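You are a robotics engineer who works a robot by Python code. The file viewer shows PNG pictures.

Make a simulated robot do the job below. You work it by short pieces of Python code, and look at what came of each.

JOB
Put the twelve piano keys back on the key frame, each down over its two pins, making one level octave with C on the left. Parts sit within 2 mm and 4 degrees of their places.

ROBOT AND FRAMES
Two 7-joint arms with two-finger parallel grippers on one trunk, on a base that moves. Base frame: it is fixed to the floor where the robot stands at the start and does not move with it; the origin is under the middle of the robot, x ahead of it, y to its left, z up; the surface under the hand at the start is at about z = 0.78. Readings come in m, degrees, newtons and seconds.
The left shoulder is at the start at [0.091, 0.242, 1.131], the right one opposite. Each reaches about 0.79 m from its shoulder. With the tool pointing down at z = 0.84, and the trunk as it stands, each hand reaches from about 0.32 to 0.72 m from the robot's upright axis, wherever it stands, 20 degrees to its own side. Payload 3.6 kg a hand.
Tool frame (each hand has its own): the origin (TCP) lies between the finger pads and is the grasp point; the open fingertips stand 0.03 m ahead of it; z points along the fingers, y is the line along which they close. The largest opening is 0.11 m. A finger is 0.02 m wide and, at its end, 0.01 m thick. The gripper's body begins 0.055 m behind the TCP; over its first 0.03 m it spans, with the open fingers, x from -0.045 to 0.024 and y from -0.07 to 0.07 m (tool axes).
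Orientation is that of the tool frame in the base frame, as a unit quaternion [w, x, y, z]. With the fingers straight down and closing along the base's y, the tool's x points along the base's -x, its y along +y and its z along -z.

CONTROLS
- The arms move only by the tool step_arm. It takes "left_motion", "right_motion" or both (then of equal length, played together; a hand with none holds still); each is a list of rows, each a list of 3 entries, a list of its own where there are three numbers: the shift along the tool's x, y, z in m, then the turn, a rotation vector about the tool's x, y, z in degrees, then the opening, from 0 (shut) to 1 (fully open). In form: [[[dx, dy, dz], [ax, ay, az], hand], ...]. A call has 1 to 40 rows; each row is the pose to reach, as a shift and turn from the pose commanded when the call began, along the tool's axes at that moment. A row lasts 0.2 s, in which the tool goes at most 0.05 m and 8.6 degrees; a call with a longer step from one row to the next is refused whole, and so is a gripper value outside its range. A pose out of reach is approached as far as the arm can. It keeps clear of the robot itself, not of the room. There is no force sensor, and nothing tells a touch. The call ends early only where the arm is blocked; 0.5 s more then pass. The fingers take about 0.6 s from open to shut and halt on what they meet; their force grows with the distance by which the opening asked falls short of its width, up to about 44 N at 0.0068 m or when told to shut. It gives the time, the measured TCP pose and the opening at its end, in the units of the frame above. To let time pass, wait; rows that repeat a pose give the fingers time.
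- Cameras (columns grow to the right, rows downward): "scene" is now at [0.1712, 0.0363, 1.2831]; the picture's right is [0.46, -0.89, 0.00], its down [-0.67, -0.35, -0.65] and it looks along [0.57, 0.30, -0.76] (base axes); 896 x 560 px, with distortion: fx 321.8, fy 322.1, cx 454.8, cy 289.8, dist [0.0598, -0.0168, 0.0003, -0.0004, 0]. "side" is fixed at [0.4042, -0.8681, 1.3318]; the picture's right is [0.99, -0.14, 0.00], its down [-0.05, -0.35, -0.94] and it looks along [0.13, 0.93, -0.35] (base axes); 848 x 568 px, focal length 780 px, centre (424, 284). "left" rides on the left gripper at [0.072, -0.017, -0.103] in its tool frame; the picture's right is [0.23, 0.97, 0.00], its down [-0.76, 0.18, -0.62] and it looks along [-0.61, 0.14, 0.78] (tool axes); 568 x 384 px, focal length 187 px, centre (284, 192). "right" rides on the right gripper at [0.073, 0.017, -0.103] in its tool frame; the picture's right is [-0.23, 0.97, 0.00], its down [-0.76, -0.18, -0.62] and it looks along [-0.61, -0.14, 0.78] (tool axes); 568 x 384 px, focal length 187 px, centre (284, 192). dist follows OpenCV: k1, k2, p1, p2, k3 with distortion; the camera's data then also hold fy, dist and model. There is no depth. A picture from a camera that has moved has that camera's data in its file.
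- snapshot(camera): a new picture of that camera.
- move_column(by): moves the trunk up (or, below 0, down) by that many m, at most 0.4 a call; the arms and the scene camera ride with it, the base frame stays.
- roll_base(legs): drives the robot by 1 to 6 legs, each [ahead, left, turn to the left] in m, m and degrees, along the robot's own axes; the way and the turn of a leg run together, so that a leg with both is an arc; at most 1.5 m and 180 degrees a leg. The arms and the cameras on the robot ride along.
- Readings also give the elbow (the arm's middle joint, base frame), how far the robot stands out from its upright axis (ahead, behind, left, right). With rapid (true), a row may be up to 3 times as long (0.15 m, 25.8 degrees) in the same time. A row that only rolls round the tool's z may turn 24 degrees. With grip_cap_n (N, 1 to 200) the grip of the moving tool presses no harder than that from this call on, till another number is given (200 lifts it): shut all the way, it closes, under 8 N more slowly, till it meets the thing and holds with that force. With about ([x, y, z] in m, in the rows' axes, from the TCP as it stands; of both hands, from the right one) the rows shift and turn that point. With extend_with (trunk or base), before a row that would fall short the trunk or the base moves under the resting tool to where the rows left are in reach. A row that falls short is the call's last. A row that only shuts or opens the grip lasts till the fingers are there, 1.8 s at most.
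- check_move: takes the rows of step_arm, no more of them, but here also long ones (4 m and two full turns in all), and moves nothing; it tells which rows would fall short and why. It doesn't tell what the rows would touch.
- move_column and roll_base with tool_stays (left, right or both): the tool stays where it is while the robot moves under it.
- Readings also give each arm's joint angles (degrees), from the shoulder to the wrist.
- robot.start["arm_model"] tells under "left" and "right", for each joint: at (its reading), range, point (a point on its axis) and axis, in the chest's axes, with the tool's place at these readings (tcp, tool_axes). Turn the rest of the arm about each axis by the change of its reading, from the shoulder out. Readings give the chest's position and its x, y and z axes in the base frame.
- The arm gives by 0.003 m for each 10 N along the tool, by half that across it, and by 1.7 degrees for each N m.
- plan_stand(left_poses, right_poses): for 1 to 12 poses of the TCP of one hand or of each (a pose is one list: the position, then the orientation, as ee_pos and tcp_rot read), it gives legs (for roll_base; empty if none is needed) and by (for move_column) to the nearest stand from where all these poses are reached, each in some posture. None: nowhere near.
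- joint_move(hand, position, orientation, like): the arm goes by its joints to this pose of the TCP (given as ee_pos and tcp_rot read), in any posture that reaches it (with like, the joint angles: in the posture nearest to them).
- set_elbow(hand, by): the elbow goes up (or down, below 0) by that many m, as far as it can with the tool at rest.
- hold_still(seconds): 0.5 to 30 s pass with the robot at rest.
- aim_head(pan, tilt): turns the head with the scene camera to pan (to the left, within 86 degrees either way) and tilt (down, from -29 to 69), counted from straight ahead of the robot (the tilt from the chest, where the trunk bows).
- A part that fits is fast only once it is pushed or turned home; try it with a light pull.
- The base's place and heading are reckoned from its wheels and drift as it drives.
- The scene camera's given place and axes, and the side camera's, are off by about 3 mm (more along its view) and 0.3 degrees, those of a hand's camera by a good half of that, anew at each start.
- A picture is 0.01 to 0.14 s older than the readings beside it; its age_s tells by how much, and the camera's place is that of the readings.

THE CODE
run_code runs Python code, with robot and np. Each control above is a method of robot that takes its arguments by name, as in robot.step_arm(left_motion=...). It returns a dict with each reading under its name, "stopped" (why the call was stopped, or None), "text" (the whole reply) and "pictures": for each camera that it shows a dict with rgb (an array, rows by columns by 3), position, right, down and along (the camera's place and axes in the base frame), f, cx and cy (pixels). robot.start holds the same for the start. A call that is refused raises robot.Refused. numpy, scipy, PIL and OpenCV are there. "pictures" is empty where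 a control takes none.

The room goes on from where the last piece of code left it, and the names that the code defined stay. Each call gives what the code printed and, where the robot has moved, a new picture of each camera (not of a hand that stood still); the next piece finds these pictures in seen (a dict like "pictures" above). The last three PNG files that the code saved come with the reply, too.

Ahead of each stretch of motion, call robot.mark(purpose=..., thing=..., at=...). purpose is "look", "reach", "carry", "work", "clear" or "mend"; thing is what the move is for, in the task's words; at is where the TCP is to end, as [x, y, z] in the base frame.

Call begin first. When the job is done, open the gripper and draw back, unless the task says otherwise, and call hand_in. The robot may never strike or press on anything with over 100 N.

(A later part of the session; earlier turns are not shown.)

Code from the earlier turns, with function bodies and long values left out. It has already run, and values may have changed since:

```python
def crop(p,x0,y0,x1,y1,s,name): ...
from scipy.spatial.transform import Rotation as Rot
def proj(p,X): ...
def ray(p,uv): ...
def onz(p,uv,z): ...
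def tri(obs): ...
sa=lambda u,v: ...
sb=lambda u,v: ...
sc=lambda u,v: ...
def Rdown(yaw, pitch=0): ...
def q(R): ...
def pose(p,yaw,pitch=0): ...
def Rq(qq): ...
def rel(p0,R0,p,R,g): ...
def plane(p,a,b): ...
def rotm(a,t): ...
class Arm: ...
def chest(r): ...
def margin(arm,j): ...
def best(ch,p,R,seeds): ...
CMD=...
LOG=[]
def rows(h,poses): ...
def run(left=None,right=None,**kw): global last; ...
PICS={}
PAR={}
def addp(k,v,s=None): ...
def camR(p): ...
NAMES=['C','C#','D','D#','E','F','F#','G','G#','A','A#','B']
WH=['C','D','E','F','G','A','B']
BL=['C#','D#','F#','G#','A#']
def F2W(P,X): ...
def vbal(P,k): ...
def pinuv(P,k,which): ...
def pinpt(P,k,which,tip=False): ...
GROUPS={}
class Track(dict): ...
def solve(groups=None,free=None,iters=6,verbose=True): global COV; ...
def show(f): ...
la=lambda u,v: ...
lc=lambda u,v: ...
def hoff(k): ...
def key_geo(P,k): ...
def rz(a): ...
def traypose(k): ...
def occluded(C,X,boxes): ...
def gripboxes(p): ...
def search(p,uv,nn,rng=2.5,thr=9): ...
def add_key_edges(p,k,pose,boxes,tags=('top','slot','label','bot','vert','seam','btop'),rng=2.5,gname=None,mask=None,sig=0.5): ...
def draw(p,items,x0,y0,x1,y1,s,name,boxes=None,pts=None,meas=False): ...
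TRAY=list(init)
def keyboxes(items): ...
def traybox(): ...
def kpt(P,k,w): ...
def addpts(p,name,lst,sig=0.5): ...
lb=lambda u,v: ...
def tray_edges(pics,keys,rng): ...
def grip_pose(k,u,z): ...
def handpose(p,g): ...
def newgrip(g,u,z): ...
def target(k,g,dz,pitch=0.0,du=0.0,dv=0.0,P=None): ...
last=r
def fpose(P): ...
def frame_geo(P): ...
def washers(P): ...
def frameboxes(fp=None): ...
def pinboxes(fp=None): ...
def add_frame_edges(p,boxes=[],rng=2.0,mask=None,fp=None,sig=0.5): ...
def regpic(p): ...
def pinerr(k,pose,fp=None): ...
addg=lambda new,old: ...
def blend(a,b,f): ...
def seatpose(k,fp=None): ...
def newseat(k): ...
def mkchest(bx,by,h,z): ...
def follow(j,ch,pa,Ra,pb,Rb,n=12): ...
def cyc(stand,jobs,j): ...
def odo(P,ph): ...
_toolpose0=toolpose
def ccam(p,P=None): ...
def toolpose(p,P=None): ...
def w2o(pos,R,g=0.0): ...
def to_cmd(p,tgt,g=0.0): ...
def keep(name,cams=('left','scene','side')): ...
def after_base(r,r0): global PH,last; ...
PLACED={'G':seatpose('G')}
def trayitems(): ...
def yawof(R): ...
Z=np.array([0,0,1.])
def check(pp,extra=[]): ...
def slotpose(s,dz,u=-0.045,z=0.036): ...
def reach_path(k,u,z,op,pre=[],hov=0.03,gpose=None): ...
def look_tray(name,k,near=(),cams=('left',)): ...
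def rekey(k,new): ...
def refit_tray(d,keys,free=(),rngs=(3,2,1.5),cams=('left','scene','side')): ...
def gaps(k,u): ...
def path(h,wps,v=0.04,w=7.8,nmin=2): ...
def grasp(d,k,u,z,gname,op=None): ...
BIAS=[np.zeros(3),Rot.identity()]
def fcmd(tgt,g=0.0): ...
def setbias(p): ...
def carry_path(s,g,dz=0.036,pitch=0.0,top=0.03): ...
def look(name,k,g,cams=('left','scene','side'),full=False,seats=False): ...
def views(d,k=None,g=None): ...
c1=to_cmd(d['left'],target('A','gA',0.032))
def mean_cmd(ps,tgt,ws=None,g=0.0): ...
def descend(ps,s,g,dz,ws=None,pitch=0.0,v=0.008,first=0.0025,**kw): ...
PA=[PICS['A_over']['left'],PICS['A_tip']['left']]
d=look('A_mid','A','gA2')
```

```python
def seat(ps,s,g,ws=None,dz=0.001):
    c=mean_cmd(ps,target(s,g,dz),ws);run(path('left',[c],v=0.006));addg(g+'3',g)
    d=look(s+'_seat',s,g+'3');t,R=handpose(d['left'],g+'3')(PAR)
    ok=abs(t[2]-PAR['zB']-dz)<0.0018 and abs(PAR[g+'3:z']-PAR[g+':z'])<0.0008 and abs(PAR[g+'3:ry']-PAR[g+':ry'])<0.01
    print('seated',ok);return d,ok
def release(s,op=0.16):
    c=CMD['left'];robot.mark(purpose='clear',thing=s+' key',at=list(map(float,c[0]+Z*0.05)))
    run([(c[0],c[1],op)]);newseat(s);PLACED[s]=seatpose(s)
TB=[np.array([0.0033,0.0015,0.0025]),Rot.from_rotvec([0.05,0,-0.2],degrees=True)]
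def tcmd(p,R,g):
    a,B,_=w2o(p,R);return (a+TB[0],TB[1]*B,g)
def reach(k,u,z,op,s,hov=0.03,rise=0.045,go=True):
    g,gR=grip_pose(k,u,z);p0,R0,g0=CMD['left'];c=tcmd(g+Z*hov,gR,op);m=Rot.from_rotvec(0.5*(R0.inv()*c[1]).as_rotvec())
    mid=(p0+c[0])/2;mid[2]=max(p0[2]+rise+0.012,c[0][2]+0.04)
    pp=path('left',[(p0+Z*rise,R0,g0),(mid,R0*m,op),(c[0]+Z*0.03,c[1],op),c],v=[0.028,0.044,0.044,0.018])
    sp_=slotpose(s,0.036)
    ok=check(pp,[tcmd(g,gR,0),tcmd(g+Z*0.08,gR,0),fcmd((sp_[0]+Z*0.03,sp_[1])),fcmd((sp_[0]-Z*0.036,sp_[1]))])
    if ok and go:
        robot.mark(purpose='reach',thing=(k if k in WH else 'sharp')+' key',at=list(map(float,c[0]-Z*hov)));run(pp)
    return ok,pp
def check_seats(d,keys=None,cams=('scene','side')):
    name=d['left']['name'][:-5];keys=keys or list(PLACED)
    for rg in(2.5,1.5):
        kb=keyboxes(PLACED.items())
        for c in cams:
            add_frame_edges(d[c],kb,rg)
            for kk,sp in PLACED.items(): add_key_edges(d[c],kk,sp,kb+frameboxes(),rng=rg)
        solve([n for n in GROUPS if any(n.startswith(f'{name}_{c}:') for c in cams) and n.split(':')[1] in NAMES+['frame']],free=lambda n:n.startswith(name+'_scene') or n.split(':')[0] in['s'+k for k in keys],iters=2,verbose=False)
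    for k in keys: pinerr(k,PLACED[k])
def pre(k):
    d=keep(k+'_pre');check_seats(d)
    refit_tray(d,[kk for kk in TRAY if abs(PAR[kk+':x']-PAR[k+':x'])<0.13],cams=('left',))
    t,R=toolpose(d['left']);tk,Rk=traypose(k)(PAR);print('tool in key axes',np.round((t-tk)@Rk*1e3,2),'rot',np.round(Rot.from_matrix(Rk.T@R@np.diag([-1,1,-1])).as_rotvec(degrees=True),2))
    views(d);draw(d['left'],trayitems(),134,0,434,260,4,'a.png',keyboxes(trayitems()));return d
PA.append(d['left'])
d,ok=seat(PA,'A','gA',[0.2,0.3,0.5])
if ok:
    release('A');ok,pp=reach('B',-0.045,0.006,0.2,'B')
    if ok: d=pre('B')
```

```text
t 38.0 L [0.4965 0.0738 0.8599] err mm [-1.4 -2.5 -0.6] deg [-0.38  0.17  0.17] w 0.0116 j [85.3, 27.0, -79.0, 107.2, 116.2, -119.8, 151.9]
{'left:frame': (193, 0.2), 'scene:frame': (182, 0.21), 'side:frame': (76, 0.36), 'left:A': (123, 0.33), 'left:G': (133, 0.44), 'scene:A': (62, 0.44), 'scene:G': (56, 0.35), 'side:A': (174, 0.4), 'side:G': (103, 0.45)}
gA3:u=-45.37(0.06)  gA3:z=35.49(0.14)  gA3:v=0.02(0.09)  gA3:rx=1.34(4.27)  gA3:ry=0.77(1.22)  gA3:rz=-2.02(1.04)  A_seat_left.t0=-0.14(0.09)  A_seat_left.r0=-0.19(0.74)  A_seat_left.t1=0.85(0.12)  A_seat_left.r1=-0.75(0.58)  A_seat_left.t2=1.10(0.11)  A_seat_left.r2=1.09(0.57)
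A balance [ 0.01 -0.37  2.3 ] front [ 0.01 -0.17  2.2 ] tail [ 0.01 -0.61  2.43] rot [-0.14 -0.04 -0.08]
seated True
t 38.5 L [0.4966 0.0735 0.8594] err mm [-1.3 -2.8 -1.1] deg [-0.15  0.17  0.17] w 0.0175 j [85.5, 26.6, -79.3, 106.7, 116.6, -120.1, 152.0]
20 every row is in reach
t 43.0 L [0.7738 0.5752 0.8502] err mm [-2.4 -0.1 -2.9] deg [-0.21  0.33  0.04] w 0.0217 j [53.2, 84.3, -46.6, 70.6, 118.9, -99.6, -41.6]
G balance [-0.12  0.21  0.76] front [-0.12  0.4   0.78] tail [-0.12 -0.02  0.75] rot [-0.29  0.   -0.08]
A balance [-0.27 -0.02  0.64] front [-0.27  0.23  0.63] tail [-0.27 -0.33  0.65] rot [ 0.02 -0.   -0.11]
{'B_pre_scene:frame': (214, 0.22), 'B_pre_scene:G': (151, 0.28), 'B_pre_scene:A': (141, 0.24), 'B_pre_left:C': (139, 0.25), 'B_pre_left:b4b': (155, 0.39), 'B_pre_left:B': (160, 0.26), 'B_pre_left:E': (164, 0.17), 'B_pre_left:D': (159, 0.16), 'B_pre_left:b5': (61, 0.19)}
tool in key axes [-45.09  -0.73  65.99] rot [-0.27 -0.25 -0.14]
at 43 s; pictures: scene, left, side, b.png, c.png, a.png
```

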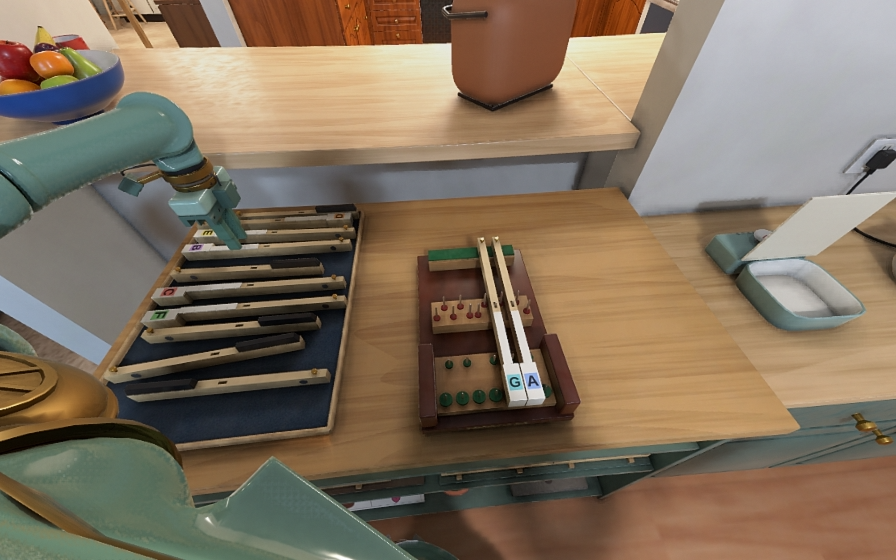

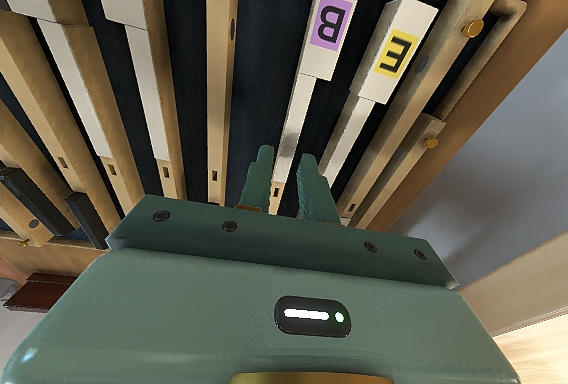

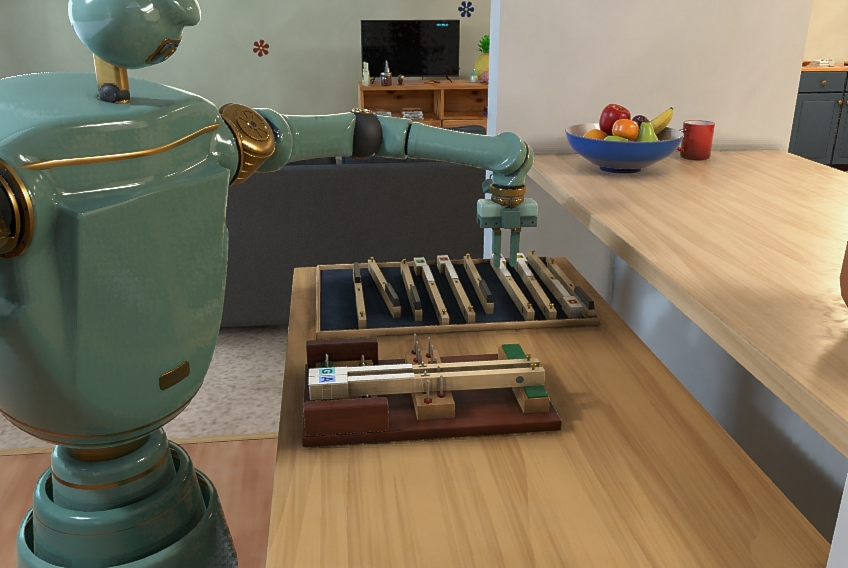

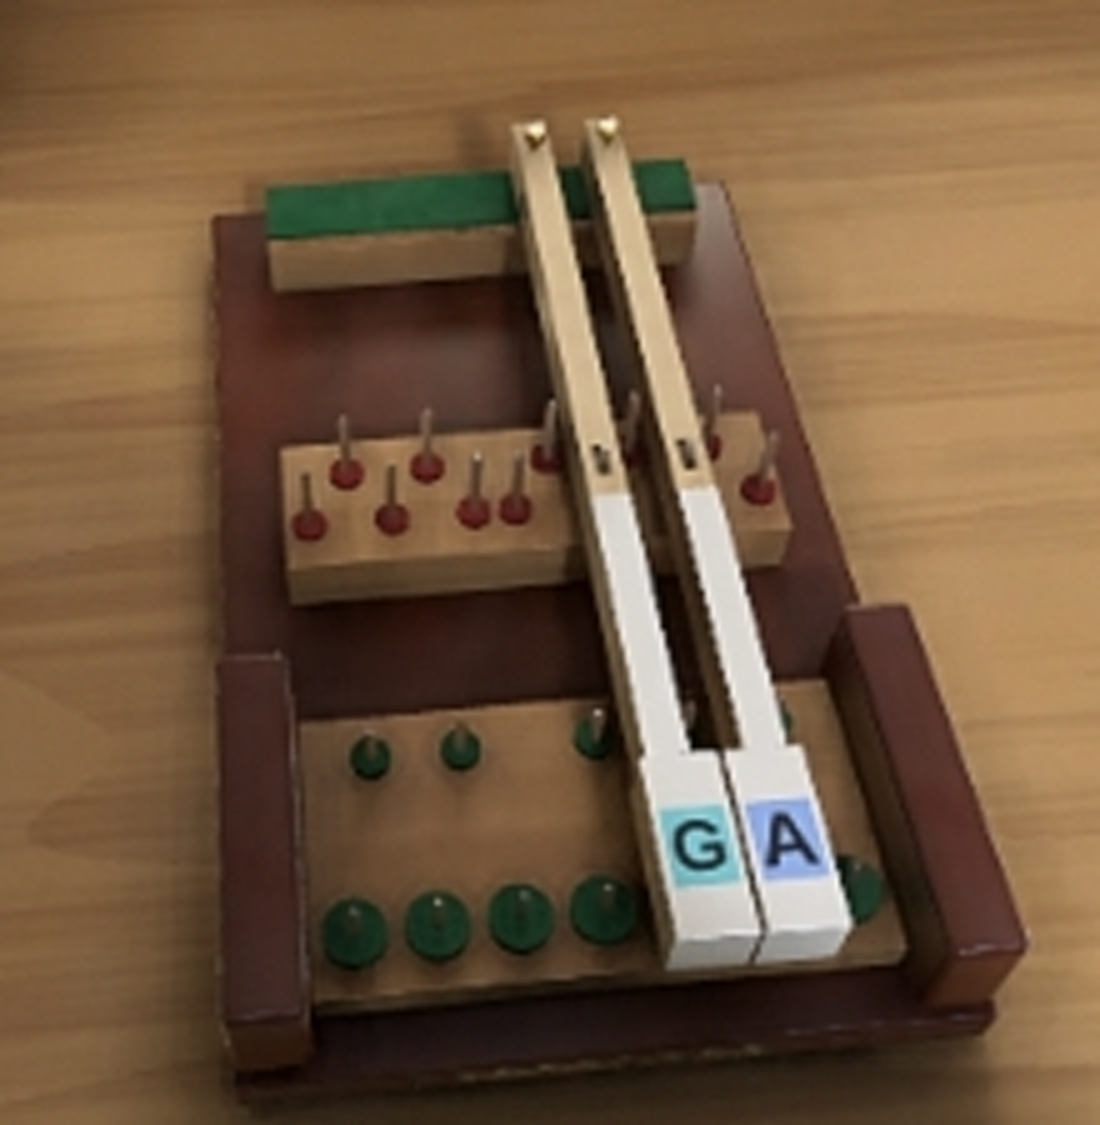

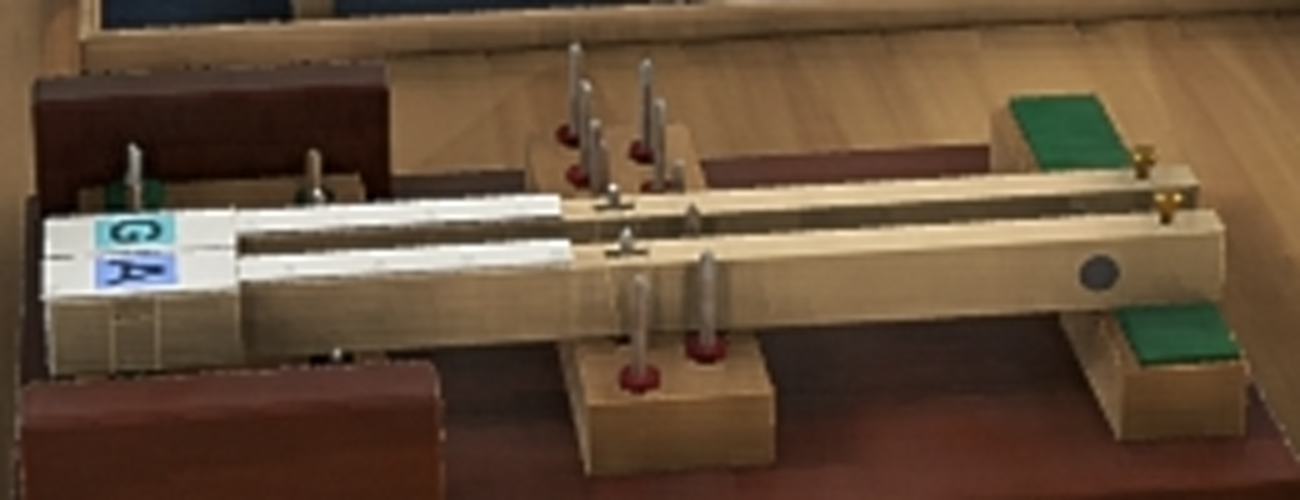

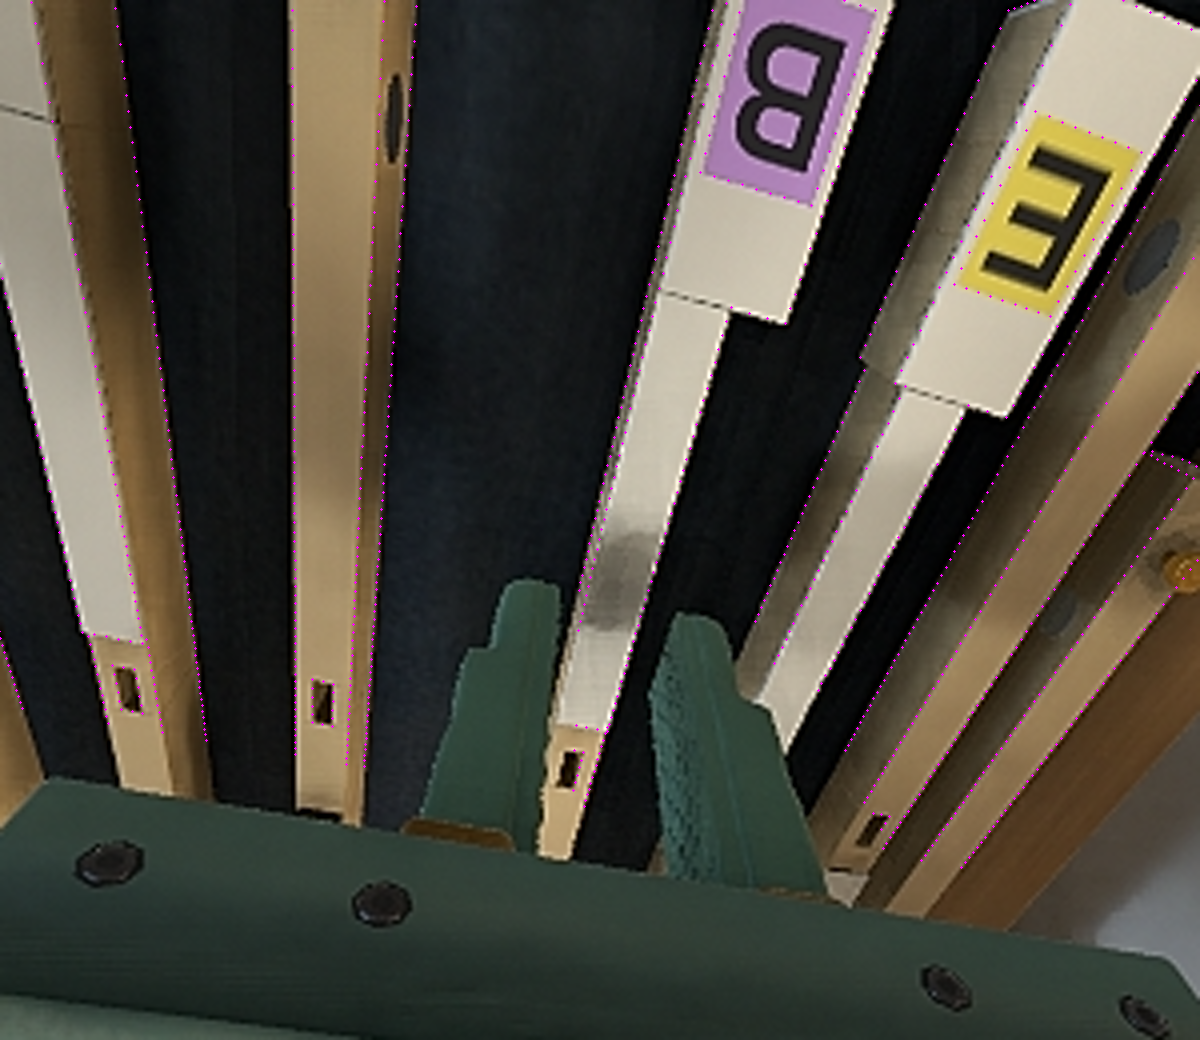

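```python
X,e=tri([(ccam(PICS['A_mid']['left']),la(425,541)),(ccam(PICS['A_mid']['side']),(300+436/5,325+362/5))]);print('cheek rear corner',(X-fpose(PAR)[0])@fpose(PAR)[1],e)
def meanbias(ps):
    b=[(p['cmd'][0]-_toolpose0(p,PAR)[0],p['cmd'][1]*Rot.from_matrix(_toolpose0(p,PAR)[1]).inv()) for p in ps]
    BIAS[0]=np.mean([a[0] for a in b],0);BIAS[1]=Rot.concatenate([a[1] for a in b]).mean();print('bias',BIAS[0]*1e3,BIAS[1].as_rotvec(degrees=True))
meanbias(PA+[PICS['A_seat']['left']])
def carry(s,g,dz=0.035,pitch=0.0):
    pp,c=carry_path(s,g,dz,pitch)
    if check(pp,[(c[0]-Z*dz,c[1],0)]):
        robot.mark(purpose='carry',thing=s+' key',at=list(map(float,c[0]-Z*dz)))
        run(pp);d=look(s+'_over',s,g);views(d,s,g);return d
grasp(d,'B',-0.041,0.006,'gB');d=carry('B','gB')
```

```text
cheek rear corner [-0.0558 -0.0866  0.836 ] [array([-0.,  1.]), array([-0.5,  0.3])]
bias [2.1504 2.6673 0.714 ] [ 0.3453 -0.2041 -0.2696]
t 44.8 L [0.7742 0.5689 0.8196] err mm [-2.7 -2.3 -3.5] deg [-0.13 -0.05  0.38] w 0.0217 j [50.6, 82.4, -47.7, 70.0, 115.6, -93.9, -42.8]
t 45.4 L [0.774  0.5691 0.8204] err mm [-2.9 -2.1 -2.7] deg [-0.13 -0.05  0.38] w 0.0117 j [50.5, 82.6, -47.7, 70.2, 115.6, -93.9, -42.6]
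{'gB_left:B': (128, 0.22)}
gB:u=-40.05(0.12)  gB:z=36.66(0.62)  gB:v=0.18(0.13)  gB:rx=-0.74(4.93)  gB:ry=3.25(7.24)  gB:rz=-5.09(1.56)
20 every row is in reach
t 50.4 L [0.5014 0.0483 0.8949] err mm [-1.5 -0.5 -0.1] deg [-0.04  0.16  0.27] w 0.0117 j [92.3, 22.7, -80.6, 101.1, 122.3, -120.4, 151.7]
{'left:frame': (135, 0.23), 'scene:frame': (196, 0.21), 'side:frame': (45, 0.29), 'left:B': (120, 0.24), 'left:G': (139, 0.27), 'left:A': (82, 0.32), 'scene:B': (69, 0.2), 'scene:G': (103, 0.28), 'scene:A': (74, 0.4), 'side:B': (183, 0.43), 'side:A': (41, 0.7)}
gB:u=-40.06(0.06)  gB:z=36.95(0.17)  gB:v=0.13(0.09)  gB:rx=0.60(4.08)  gB:ry=-0.45(1.17)  gB:rz=-3.43(1.02)  B_over_left.t0=-1.18(0.12)  B_over_left.r0=-0.14(0.73)  B_over_left.t1=0.62(0.17)  B_over_left.r1=0.91(0.64)  B_over_left.t2=0.57(0.14)  B_over_left.r2=0.88(0.62)
B balance [ 0.23  1.48 36.47] front [ 0.23  1.35 35.96] tail [ 0.23  1.65 37.16] rot [ 0.36 -0.24  0.06]
at 50 s; pictures: scene, left, side, a.png, b.png, c.png
```

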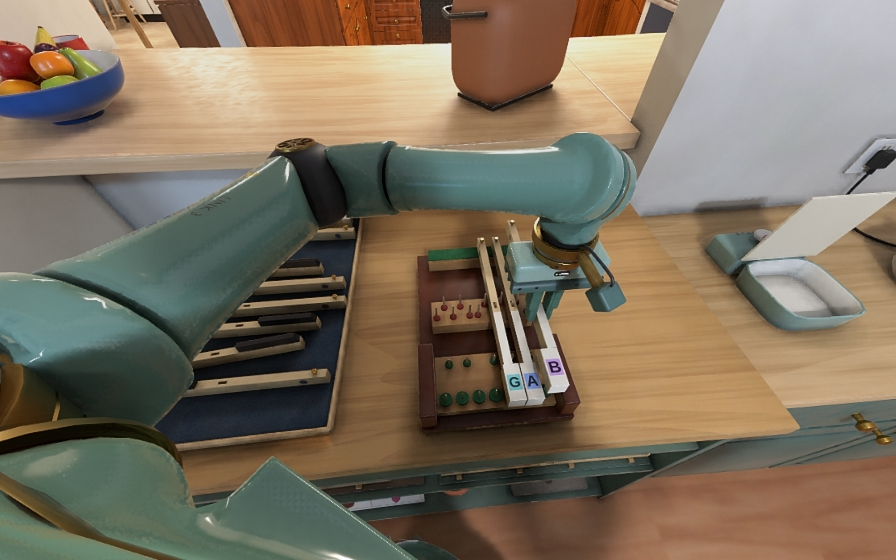

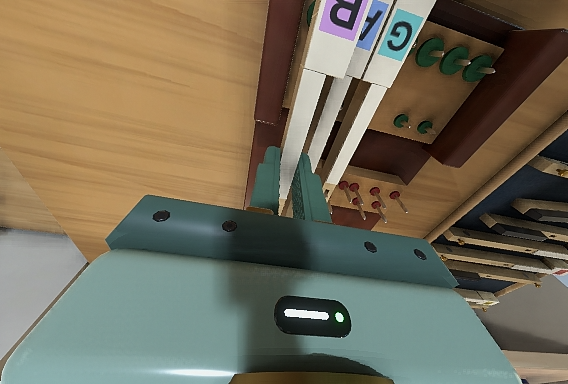

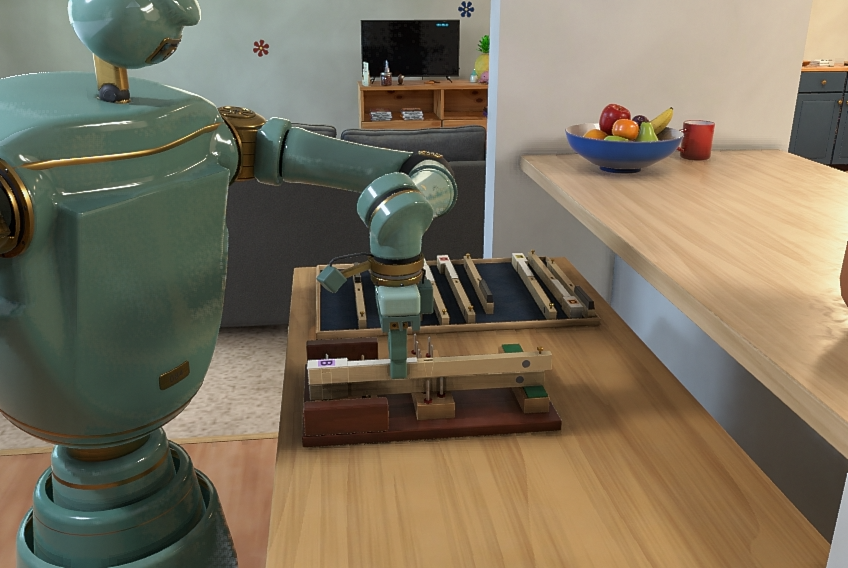

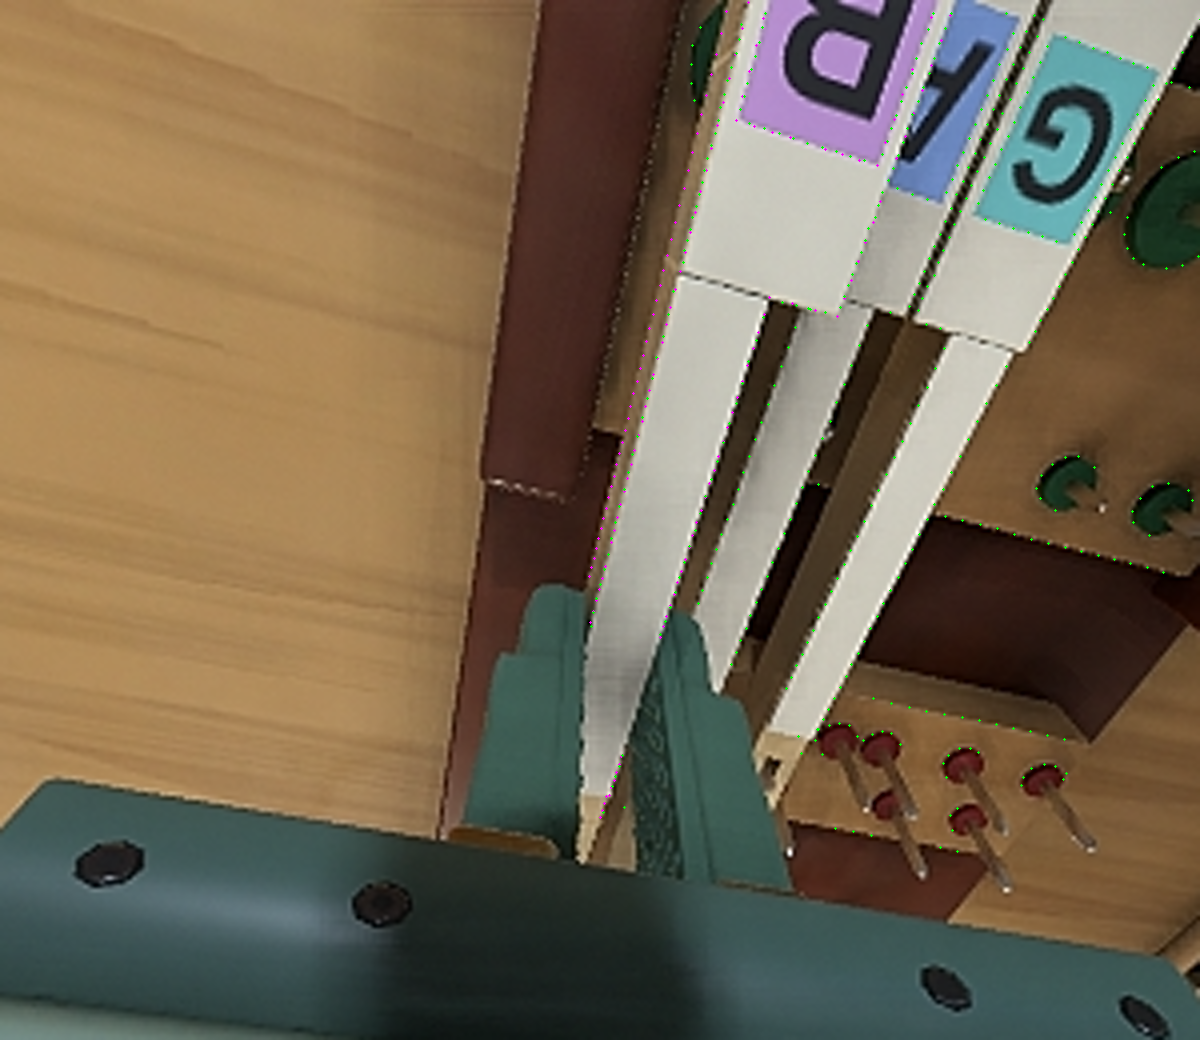

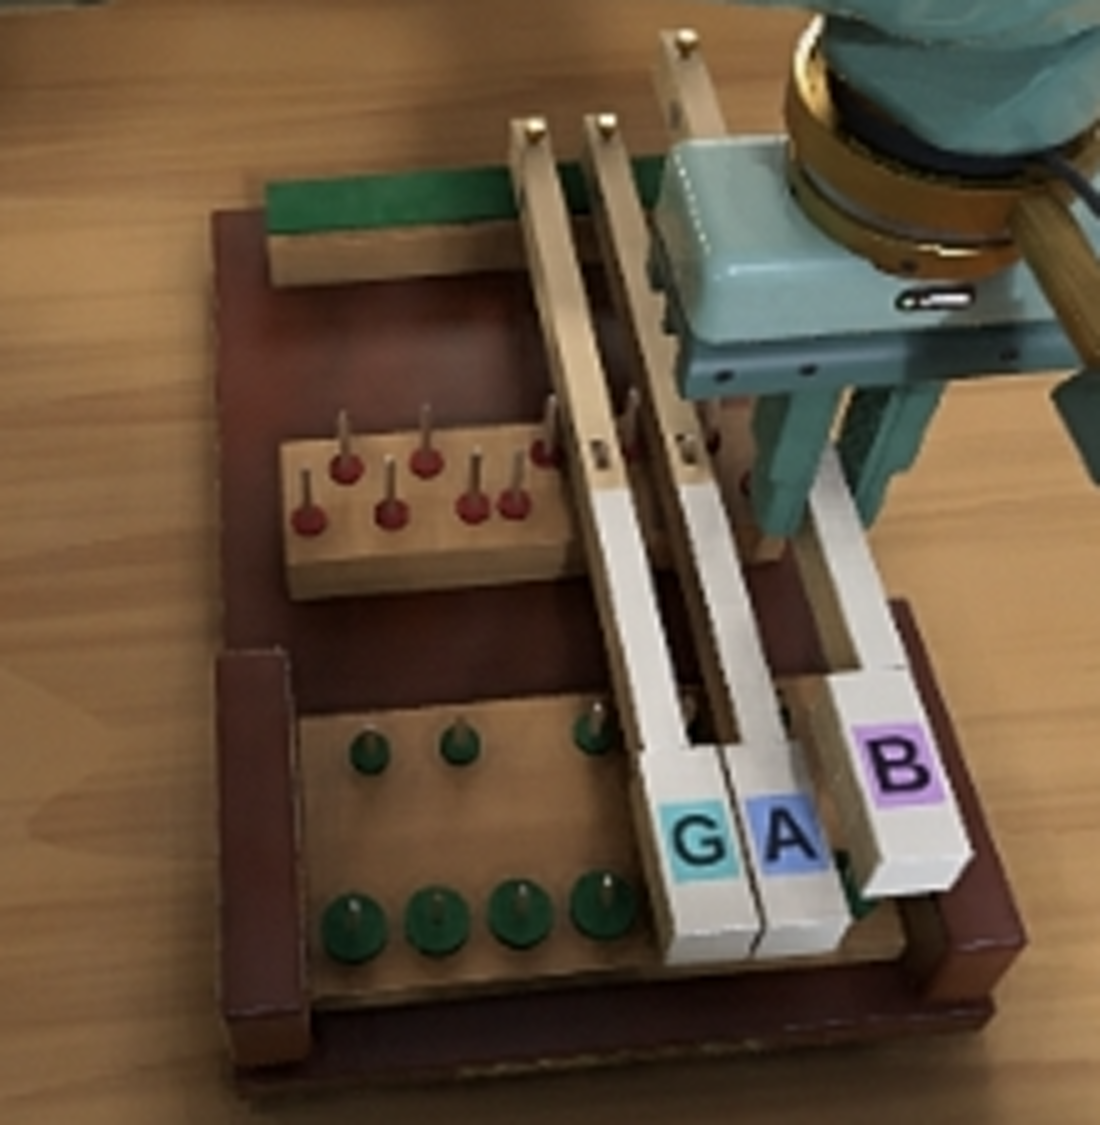

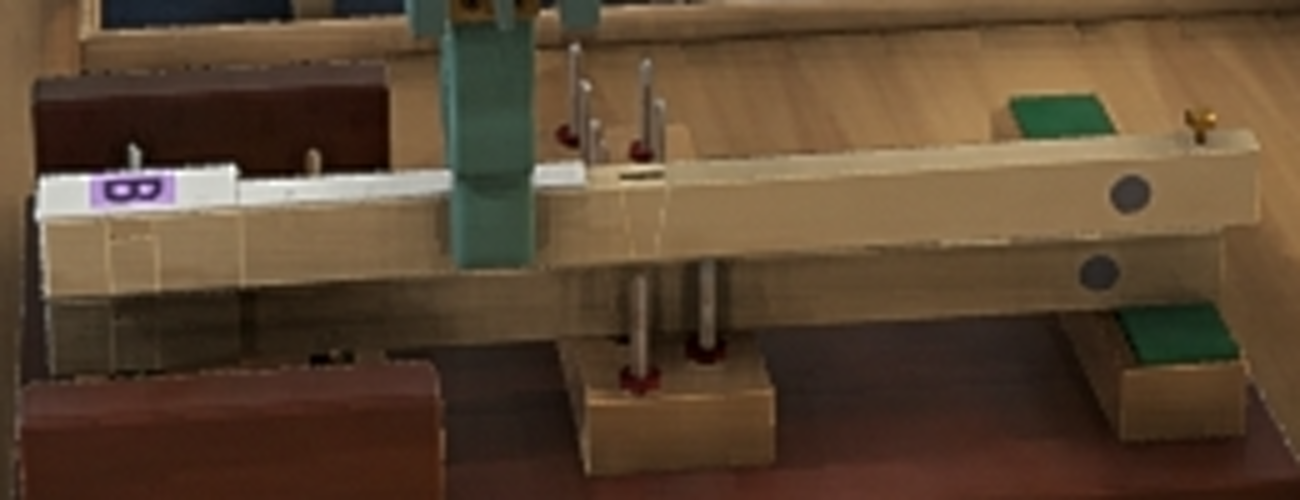

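```python
def held_ok(g2,g,d,s,dz):
    t,R=handpose(d['left'],g2)(PAR)
    return abs(t[2]-PAR['zB']-dz)<0.002 and abs(PAR[g2+':z']-PAR[g+':z'])<0.001 and abs(PAR[g2+':ry']-PAR[g+':ry'])<0.012
def insert(d,s,g,pitch=0.0,mid=0.012,dv=0.0):
    ps=[d['left']];ws=[1.0];b,f=pinerr(s,handpose(d['left'],g))
    if max(abs(b[0]),abs(b[1]-dv),abs(f[1]-dv))>0.0007:
        run(path('left',[to_cmd(d['left'],target(s,g,0.0322,pitch,dv=dv))],v=0.004));d=look(s+'_tip',s,g);ps.append(d['left']);ws=[0.4,0.6]
        b,f=pinerr(s,handpose(d['left'],g))
        if max(abs(b[0]),abs(b[1]))>0.0015: print('off');return d,False,ps
    descend(ps,s,g,mid,ws,pitch,first=0.0015 if len(ps)>1 else 0.003,dv=dv);addg(g+'2',g);d=look(s+'_mid',s,g+'2');ps.append(d['left'])
    ok=held_ok(g+'2',g,d,s,mid);print('on pin',ok);return d,ok,ps
d,ok,PB=insert(d,'B','gB')
if ok: d,ok=seat(PB,'B','gB',[0.2,0.3,0.5][-len(PB):])
views(d)
```

```text
B balance [ 0.23  1.48 36.47] front [ 0.23  1.35 35.96] tail [ 0.23  1.65 37.16] rot [ 0.36 -0.24  0.06]
t 51.2 L [0.5015 0.0464 0.8892] err mm [-1.3 -1.1 -1.7] deg [-0.03  0.04  0.33] w 0.0117 j [91.4, 22.7, -80.3, 101.0, 121.0, -119.7, 151.0]
{'left:frame': (139, 0.22), 'scene:frame': (195, 0.22), 'side:frame': (51, 0.29), 'left:B': (119, 0.33), 'left:G': (145, 0.28), 'left:A': (83, 0.32), 'scene:B': (69, 0.24), 'scene:G': (103, 0.28), 'scene:A': (72, 0.29), 'side:B': (187, 0.36)}
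gB:u=-40.12(0.06)  gB:z=36.42(0.16)  gB:v=0.11(0.09)  gB:rx=1.49(4.08)  gB:ry=-0.00(1.15)  gB:rz=-2.33(1.04)  B_tip_left.t0=-0.77(0.11)  B_tip_left.r0=-0.91(0.71)  B_tip_left.t1=0.72(0.16)  B_tip_left.r1=1.35(0.62)  B_tip_left.t2=0.31(0.13)  B_tip_left.r2=0.26(0.62)
B balance [ 0.37 -0.2  31.89] front [ 0.36 -0.44 31.53] tail [ 0.37  0.1  32.33] rot [-0.07 -0.15  0.1 ]
B balance [ 0.37 -0.2  31.89] front [ 0.36 -0.44 31.53] tail [ 0.37  0.1  32.33] rot [-0.07 -0.15  0.1 ]
t 52.5 L [0.5009 0.0474 0.8692] err mm [-1.7 -0.3 -1.6] deg [-0.05 -0.05  0.42] w 0.0117 j [88.1, 22.4, -79.7, 100.5, 117.7, -119.5, 150.2]
{'left:frame': (123, 0.52), 'scene:frame': (192, 0.22), 'side:frame': (60, 0.32), 'left:B': (128, 0.31), 'left:G': (141, 1.36), 'left:A': (76, 1.31), 'scene:B': (64, 0.66), 'scene:G': (92, 0.35), 'scene:A': (68, 0.43), 'side:B': (170, 0.36), 'side:G': (109, 0.47), 'side:A': (54, 0.47)}
gB2:u=-39.96(0.06)  gB2:z=36.16(0.16)  gB2:v=0.02(0.09)  gB2:rx=2.79(4.23)  gB2:ry=-11.67(1.23)  gB2:rz=-3.42(0.96)  B_mid_left.t0=-0.50(0.11)  B_mid_left.r0=-6.34(0.73)  B_mid_left.t1=1.11(0.16)  B_mid_left.r1=5.00(0.73)  B_mid_left.t2=0.99(0.14)  B_mid_left.r2=-4.72(0.71)
B balance [-0.24 -0.37 12.41] front [-0.21  0.46 11.59] tail [-0.25 -1.4  13.44] rot [-0.01 -0.36 -0.36]
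on pin True
t 53.5 L [0.5011 0.0471 0.859 ] err mm [-1.7 -0.6 -0.8] deg [0.02 0.11 0.04] w 0.0117 j [86.7, 22.4, -79.8, 100.2, 115.8, -118.6, 149.1]
{'left:frame': (135, 0.21), 'scene:frame': (188, 0.22), 'side:frame': (39, 0.32), 'left:B': (128, 0.29), 'left:G': (168, 0.38), 'left:A': (130, 0.39), 'scene:B': (64, 0.47), 'scene:G': (92, 0.32), 'scene:A': (62, 0.49), 'side:B': (165, 0.37), 'side:G': (111, 0.45), 'side:A': (113, 0.46)}
gB3:u=-40.04(0.06)  gB3:z=36.53(0.14)  gB3:v=0.13(0.09)  gB3:rx=-1.07(4.17)  gB3:ry=-3.14(1.11)  gB3:rz=-2.65(0.96)  B_seat_left.t0=-0.34(0.07)  B_seat_left.r0=-0.10(0.63)  B_seat_left.t1=0.35(0.13)  B_seat_left.r1=1.43(0.55)  B_seat_left.t2=-0.33(0.11)  B_seat_left.r2=1.17(0.56)
B balance [ 0.27 -0.61  1.33] front [ 0.27 -0.53  0.83] tail [ 0.27 -0.71  1.92] rot [-0.2  -0.21 -0.04]
seated True
at 54 s; pictures: scene, left, side, a.png, b.png, c.png
```

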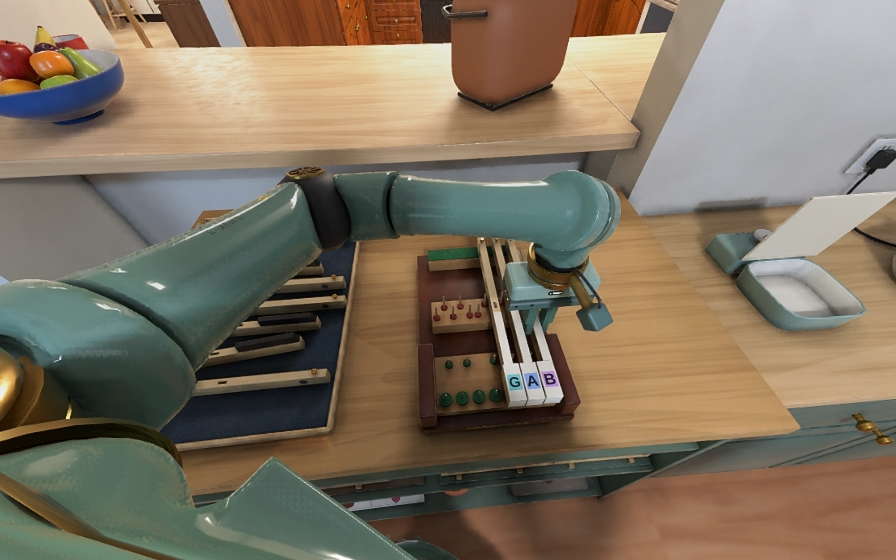

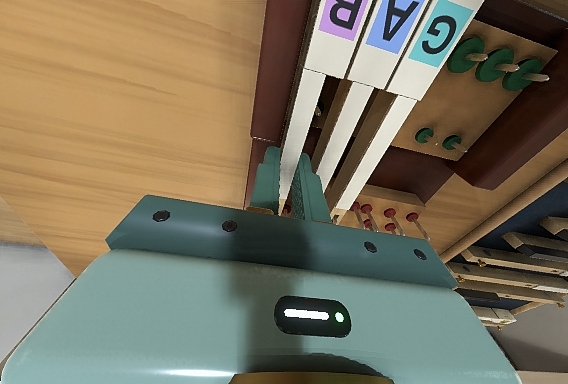

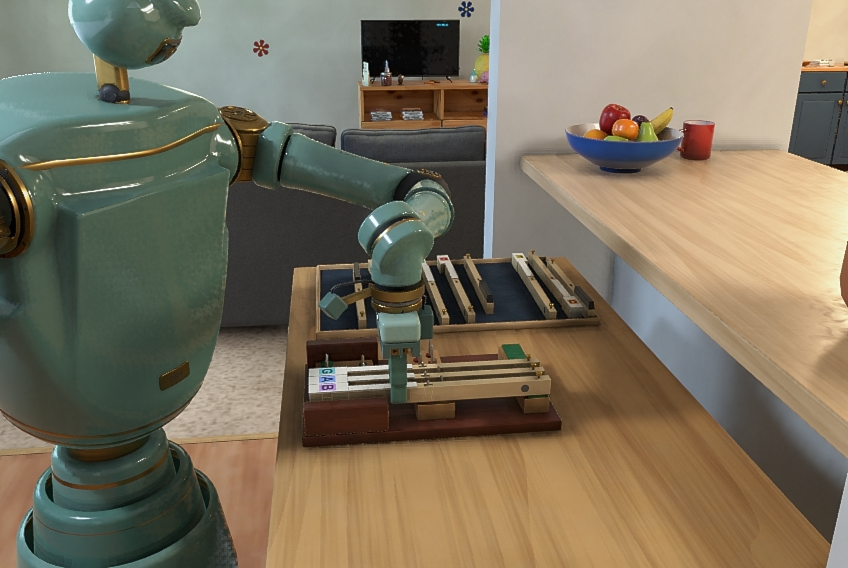

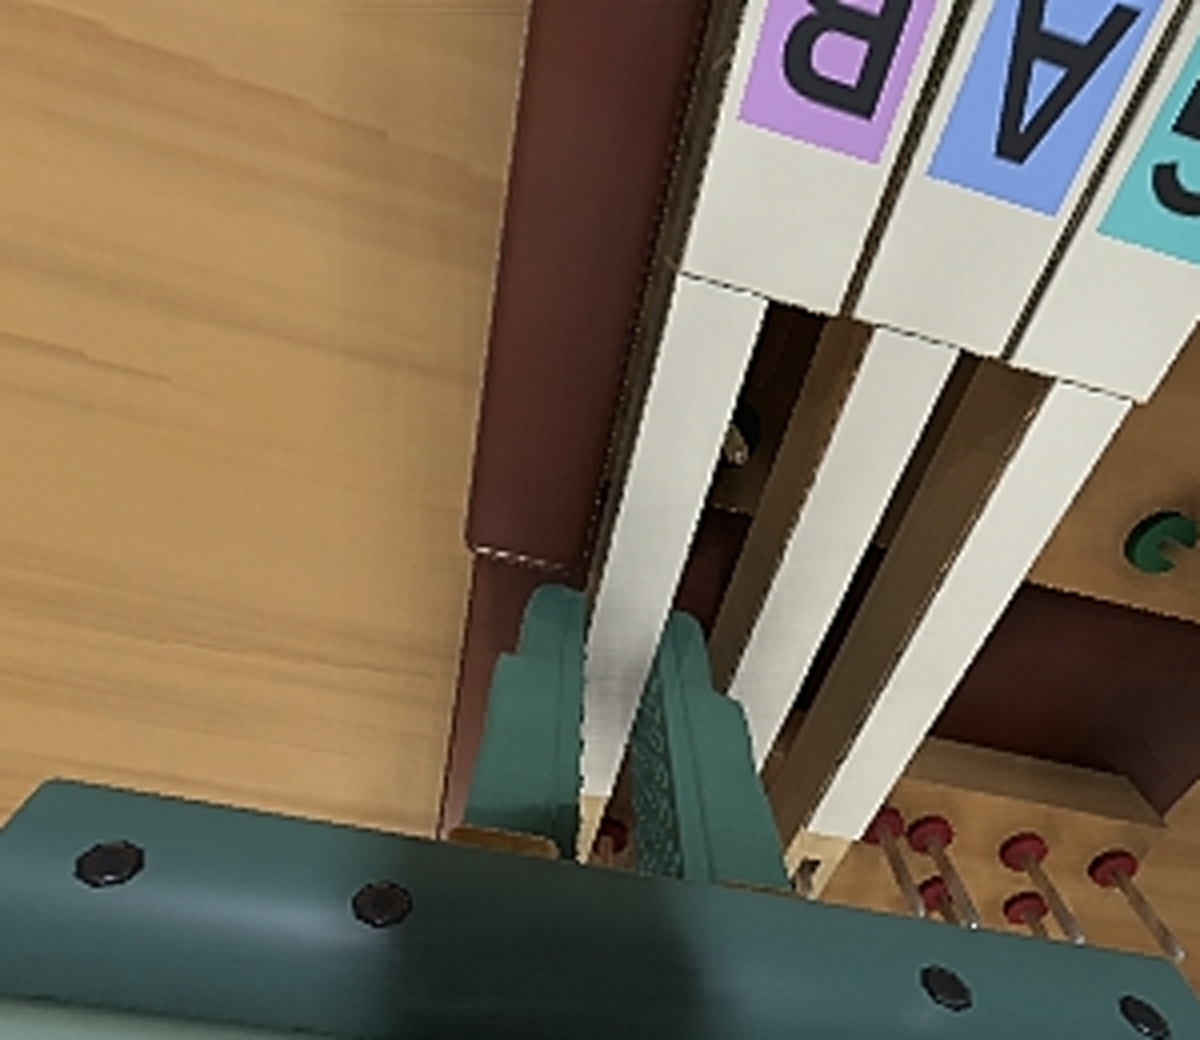

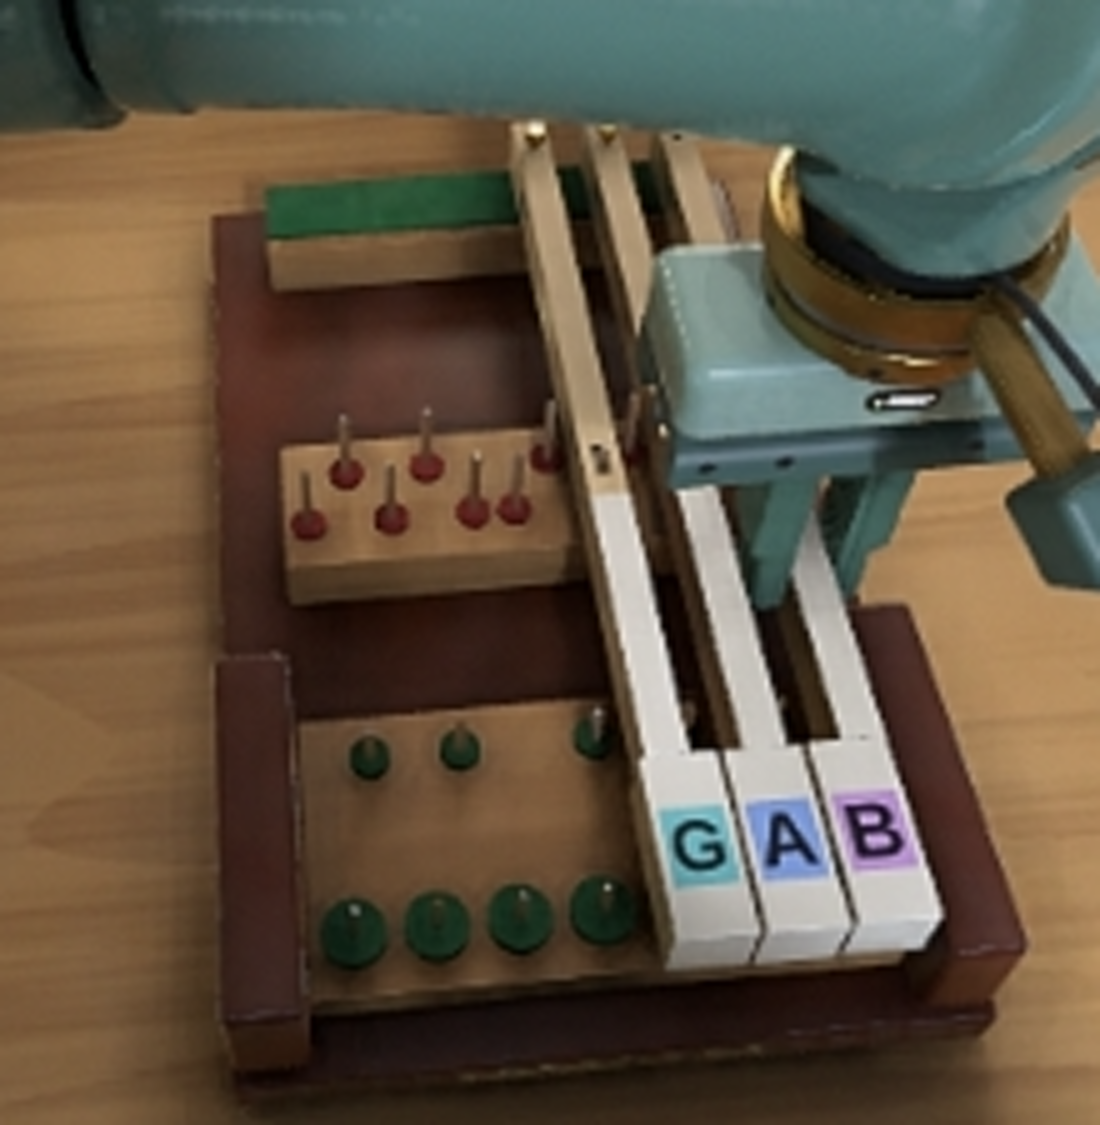

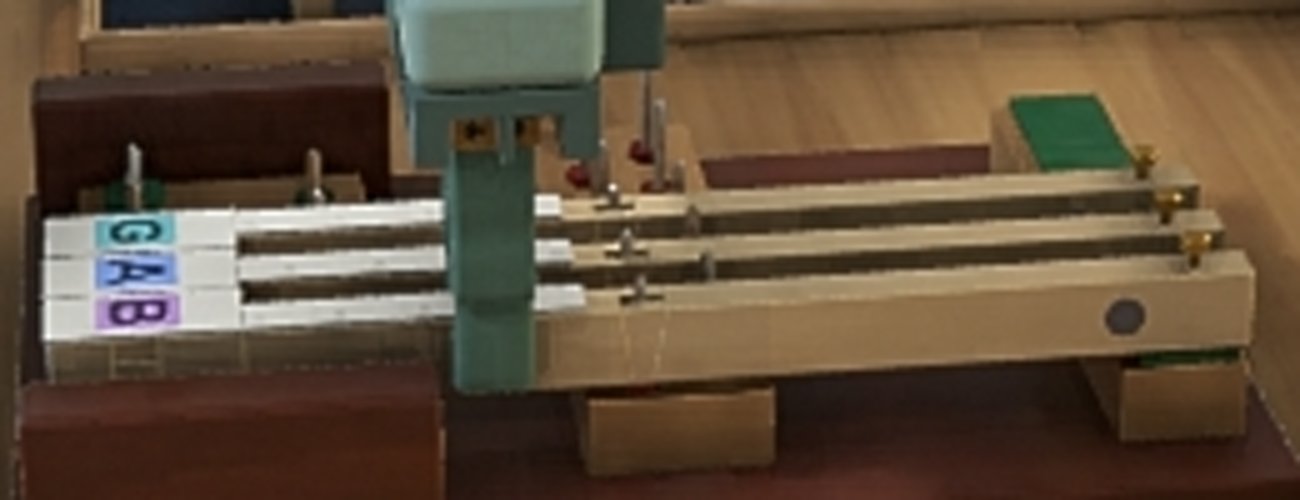

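```python
# gripper body's half width from the hand picture
p=d['left'];c=ccam(p);t,R=toolpose(p)
for uv in(la(47,781),la(1165,957)):
    o=(c['position']-t)@R;dd=ray(c,uv)@R;print('body corner',o+dd*(-0.055-o[2])/dd[2])
for n in[n for n in GROUPS if n.startswith('B_mid')]: GROUPS.pop(n)
meanbias([PICS[n]['left'] for n in('A_mid','A_seat','B_over','B_tip','B_seat')])
def init_pic(p,bias):
    """start the picture's own offset from the commanded pose"""
    n=p['name'];t,R=_toolpose0(p,{});e=(p['cmd'][0]-bias-t)*0.7+0.3*(np.array(last['left_ee_pos'])-t);v=camR(p)@e
    for i in range(3): PAR[f'{n}.t{i}']=v[i];PAR[f'{n}.r{i}']=0.0
def look(name,k,g,cams=('left','scene','side')):
    d=keep(name,cams);hp=handpose(d['left'],g);init_pic(d['left'],BIAS[0]);g0={n:PAR[n] for n in PAR if n.startswith(g+':')}
    for attempt in range(3):
        for it,rg in enumerate((3,3,2,1.5,1.5)):
            kb=keyboxes([(k,hp)]+list(PLACED.items()))
            for c in cams:
                add_frame_edges(d[c],kb,rg)
                add_key_edges(d[c],k,hp,kb+frameboxes(),rng=min(rg,2.5),tags=('top','label','bot','vert','slot','seam','btop') if c!='left' or k in BL else('top','label','slot'))
                for kk,sp in PLACED.items(): add_key_edges(d[c],kk,sp,kb+frameboxes(),rng=min(rg,2),tags=('top','label','btop'))
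            gs=[n for n in GROUPS if n.startswith(name+'_')]
            solve(gs,free=lambda n:n.startswith(name+'_') and(it>0 or '.t' in n) or(n.startswith(g+':') and it>0),iters=2,verbose=False)
        m=np.median(np.abs(np.concatenate([GROUPS[n](PAR) for n in gs if '_left' in n and not n.endswith(':'+k)])))
        if m<0.5 or attempt==2: break
        print('poor fit',m);PAR.update(g0);init_pic(d['left'],BIAS[0]+np.array([0,0.001,0])*(1-2*attempt))
    print(name,{n.split('_')[-1]:round(float(np.median(np.abs(GROUPS[n](PAR)))),2) for n in gs if '_left' in n or n.endswith(':'+k)})
    show(lambda n:n.startswith(g+':'))
    pinerr(k,hp);return d
release('B');ok,pp=reach('b5',-0.042,0.0252,0.16,'A#',hov=0.022)
if ok: d=pre('b5');crop(d['side'],500,170,660,340,6,'b.png')
```

```text
body corner [ 0.0232 -0.0545 -0.055 ]
body corner [ 0.0239  0.053  -0.055 ]
bias [1.9275 2.1342 0.0269] [ 0.2753 -0.1563 -0.1958]
t 54.2 L [0.5006 0.0462 0.8585] err mm [-2.2 -1.5 -1.3] deg [0.02 0.11 0.04] w 0.0178 j [86.7, 22.2, -79.9, 100.1, 115.8, -118.6, 149.2]
19 every row is in reach
t 58.5 L [0.8801 0.4402 0.8624] err mm [-3.1  0.  -1.9] deg [-0.21  0.    0.14] w 0.0178 j [93.7, 43.8, -71.1, 15.5, 109.5, -105.1, 127.5]
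G balance [-0.15  0.14  0.78] front [-0.16  0.46  0.89] tail [-0.15 -0.26  0.68] rot [-0.63  0.03 -0.14]
A balance [-0.32  0.11  0.74] front [-0.32  0.13  0.76] tail [-0.32  0.08  0.71] rot [-0.71  0.01 -0.01]
B balance [ 0.26 -0.4   0.63] front [ 0.26 -0.38  0.6 ] tail [ 0.26 -0.42  0.66] rot [-0.11 -0.01 -0.01]
{'b5_pre_scene:frame': (191, 0.2), 'b5_pre_scene:G': (153, 0.27), 'b5_pre_scene:A': (141, 0.27), 'b5_pre_scene:B': (142, 0.18), 'b5_pre_left:E': (89, 0.1), 'b5_pre_left:D': (112, 0.49), 'b5_pre_left:b5': (144, 0.64)}
tool in key axes [-40.8    0.54  78.42] rot [-0.04  0.2   0.1 ]
at 58 s; pictures: scene, left, side, c.png, a.png, b.png
```

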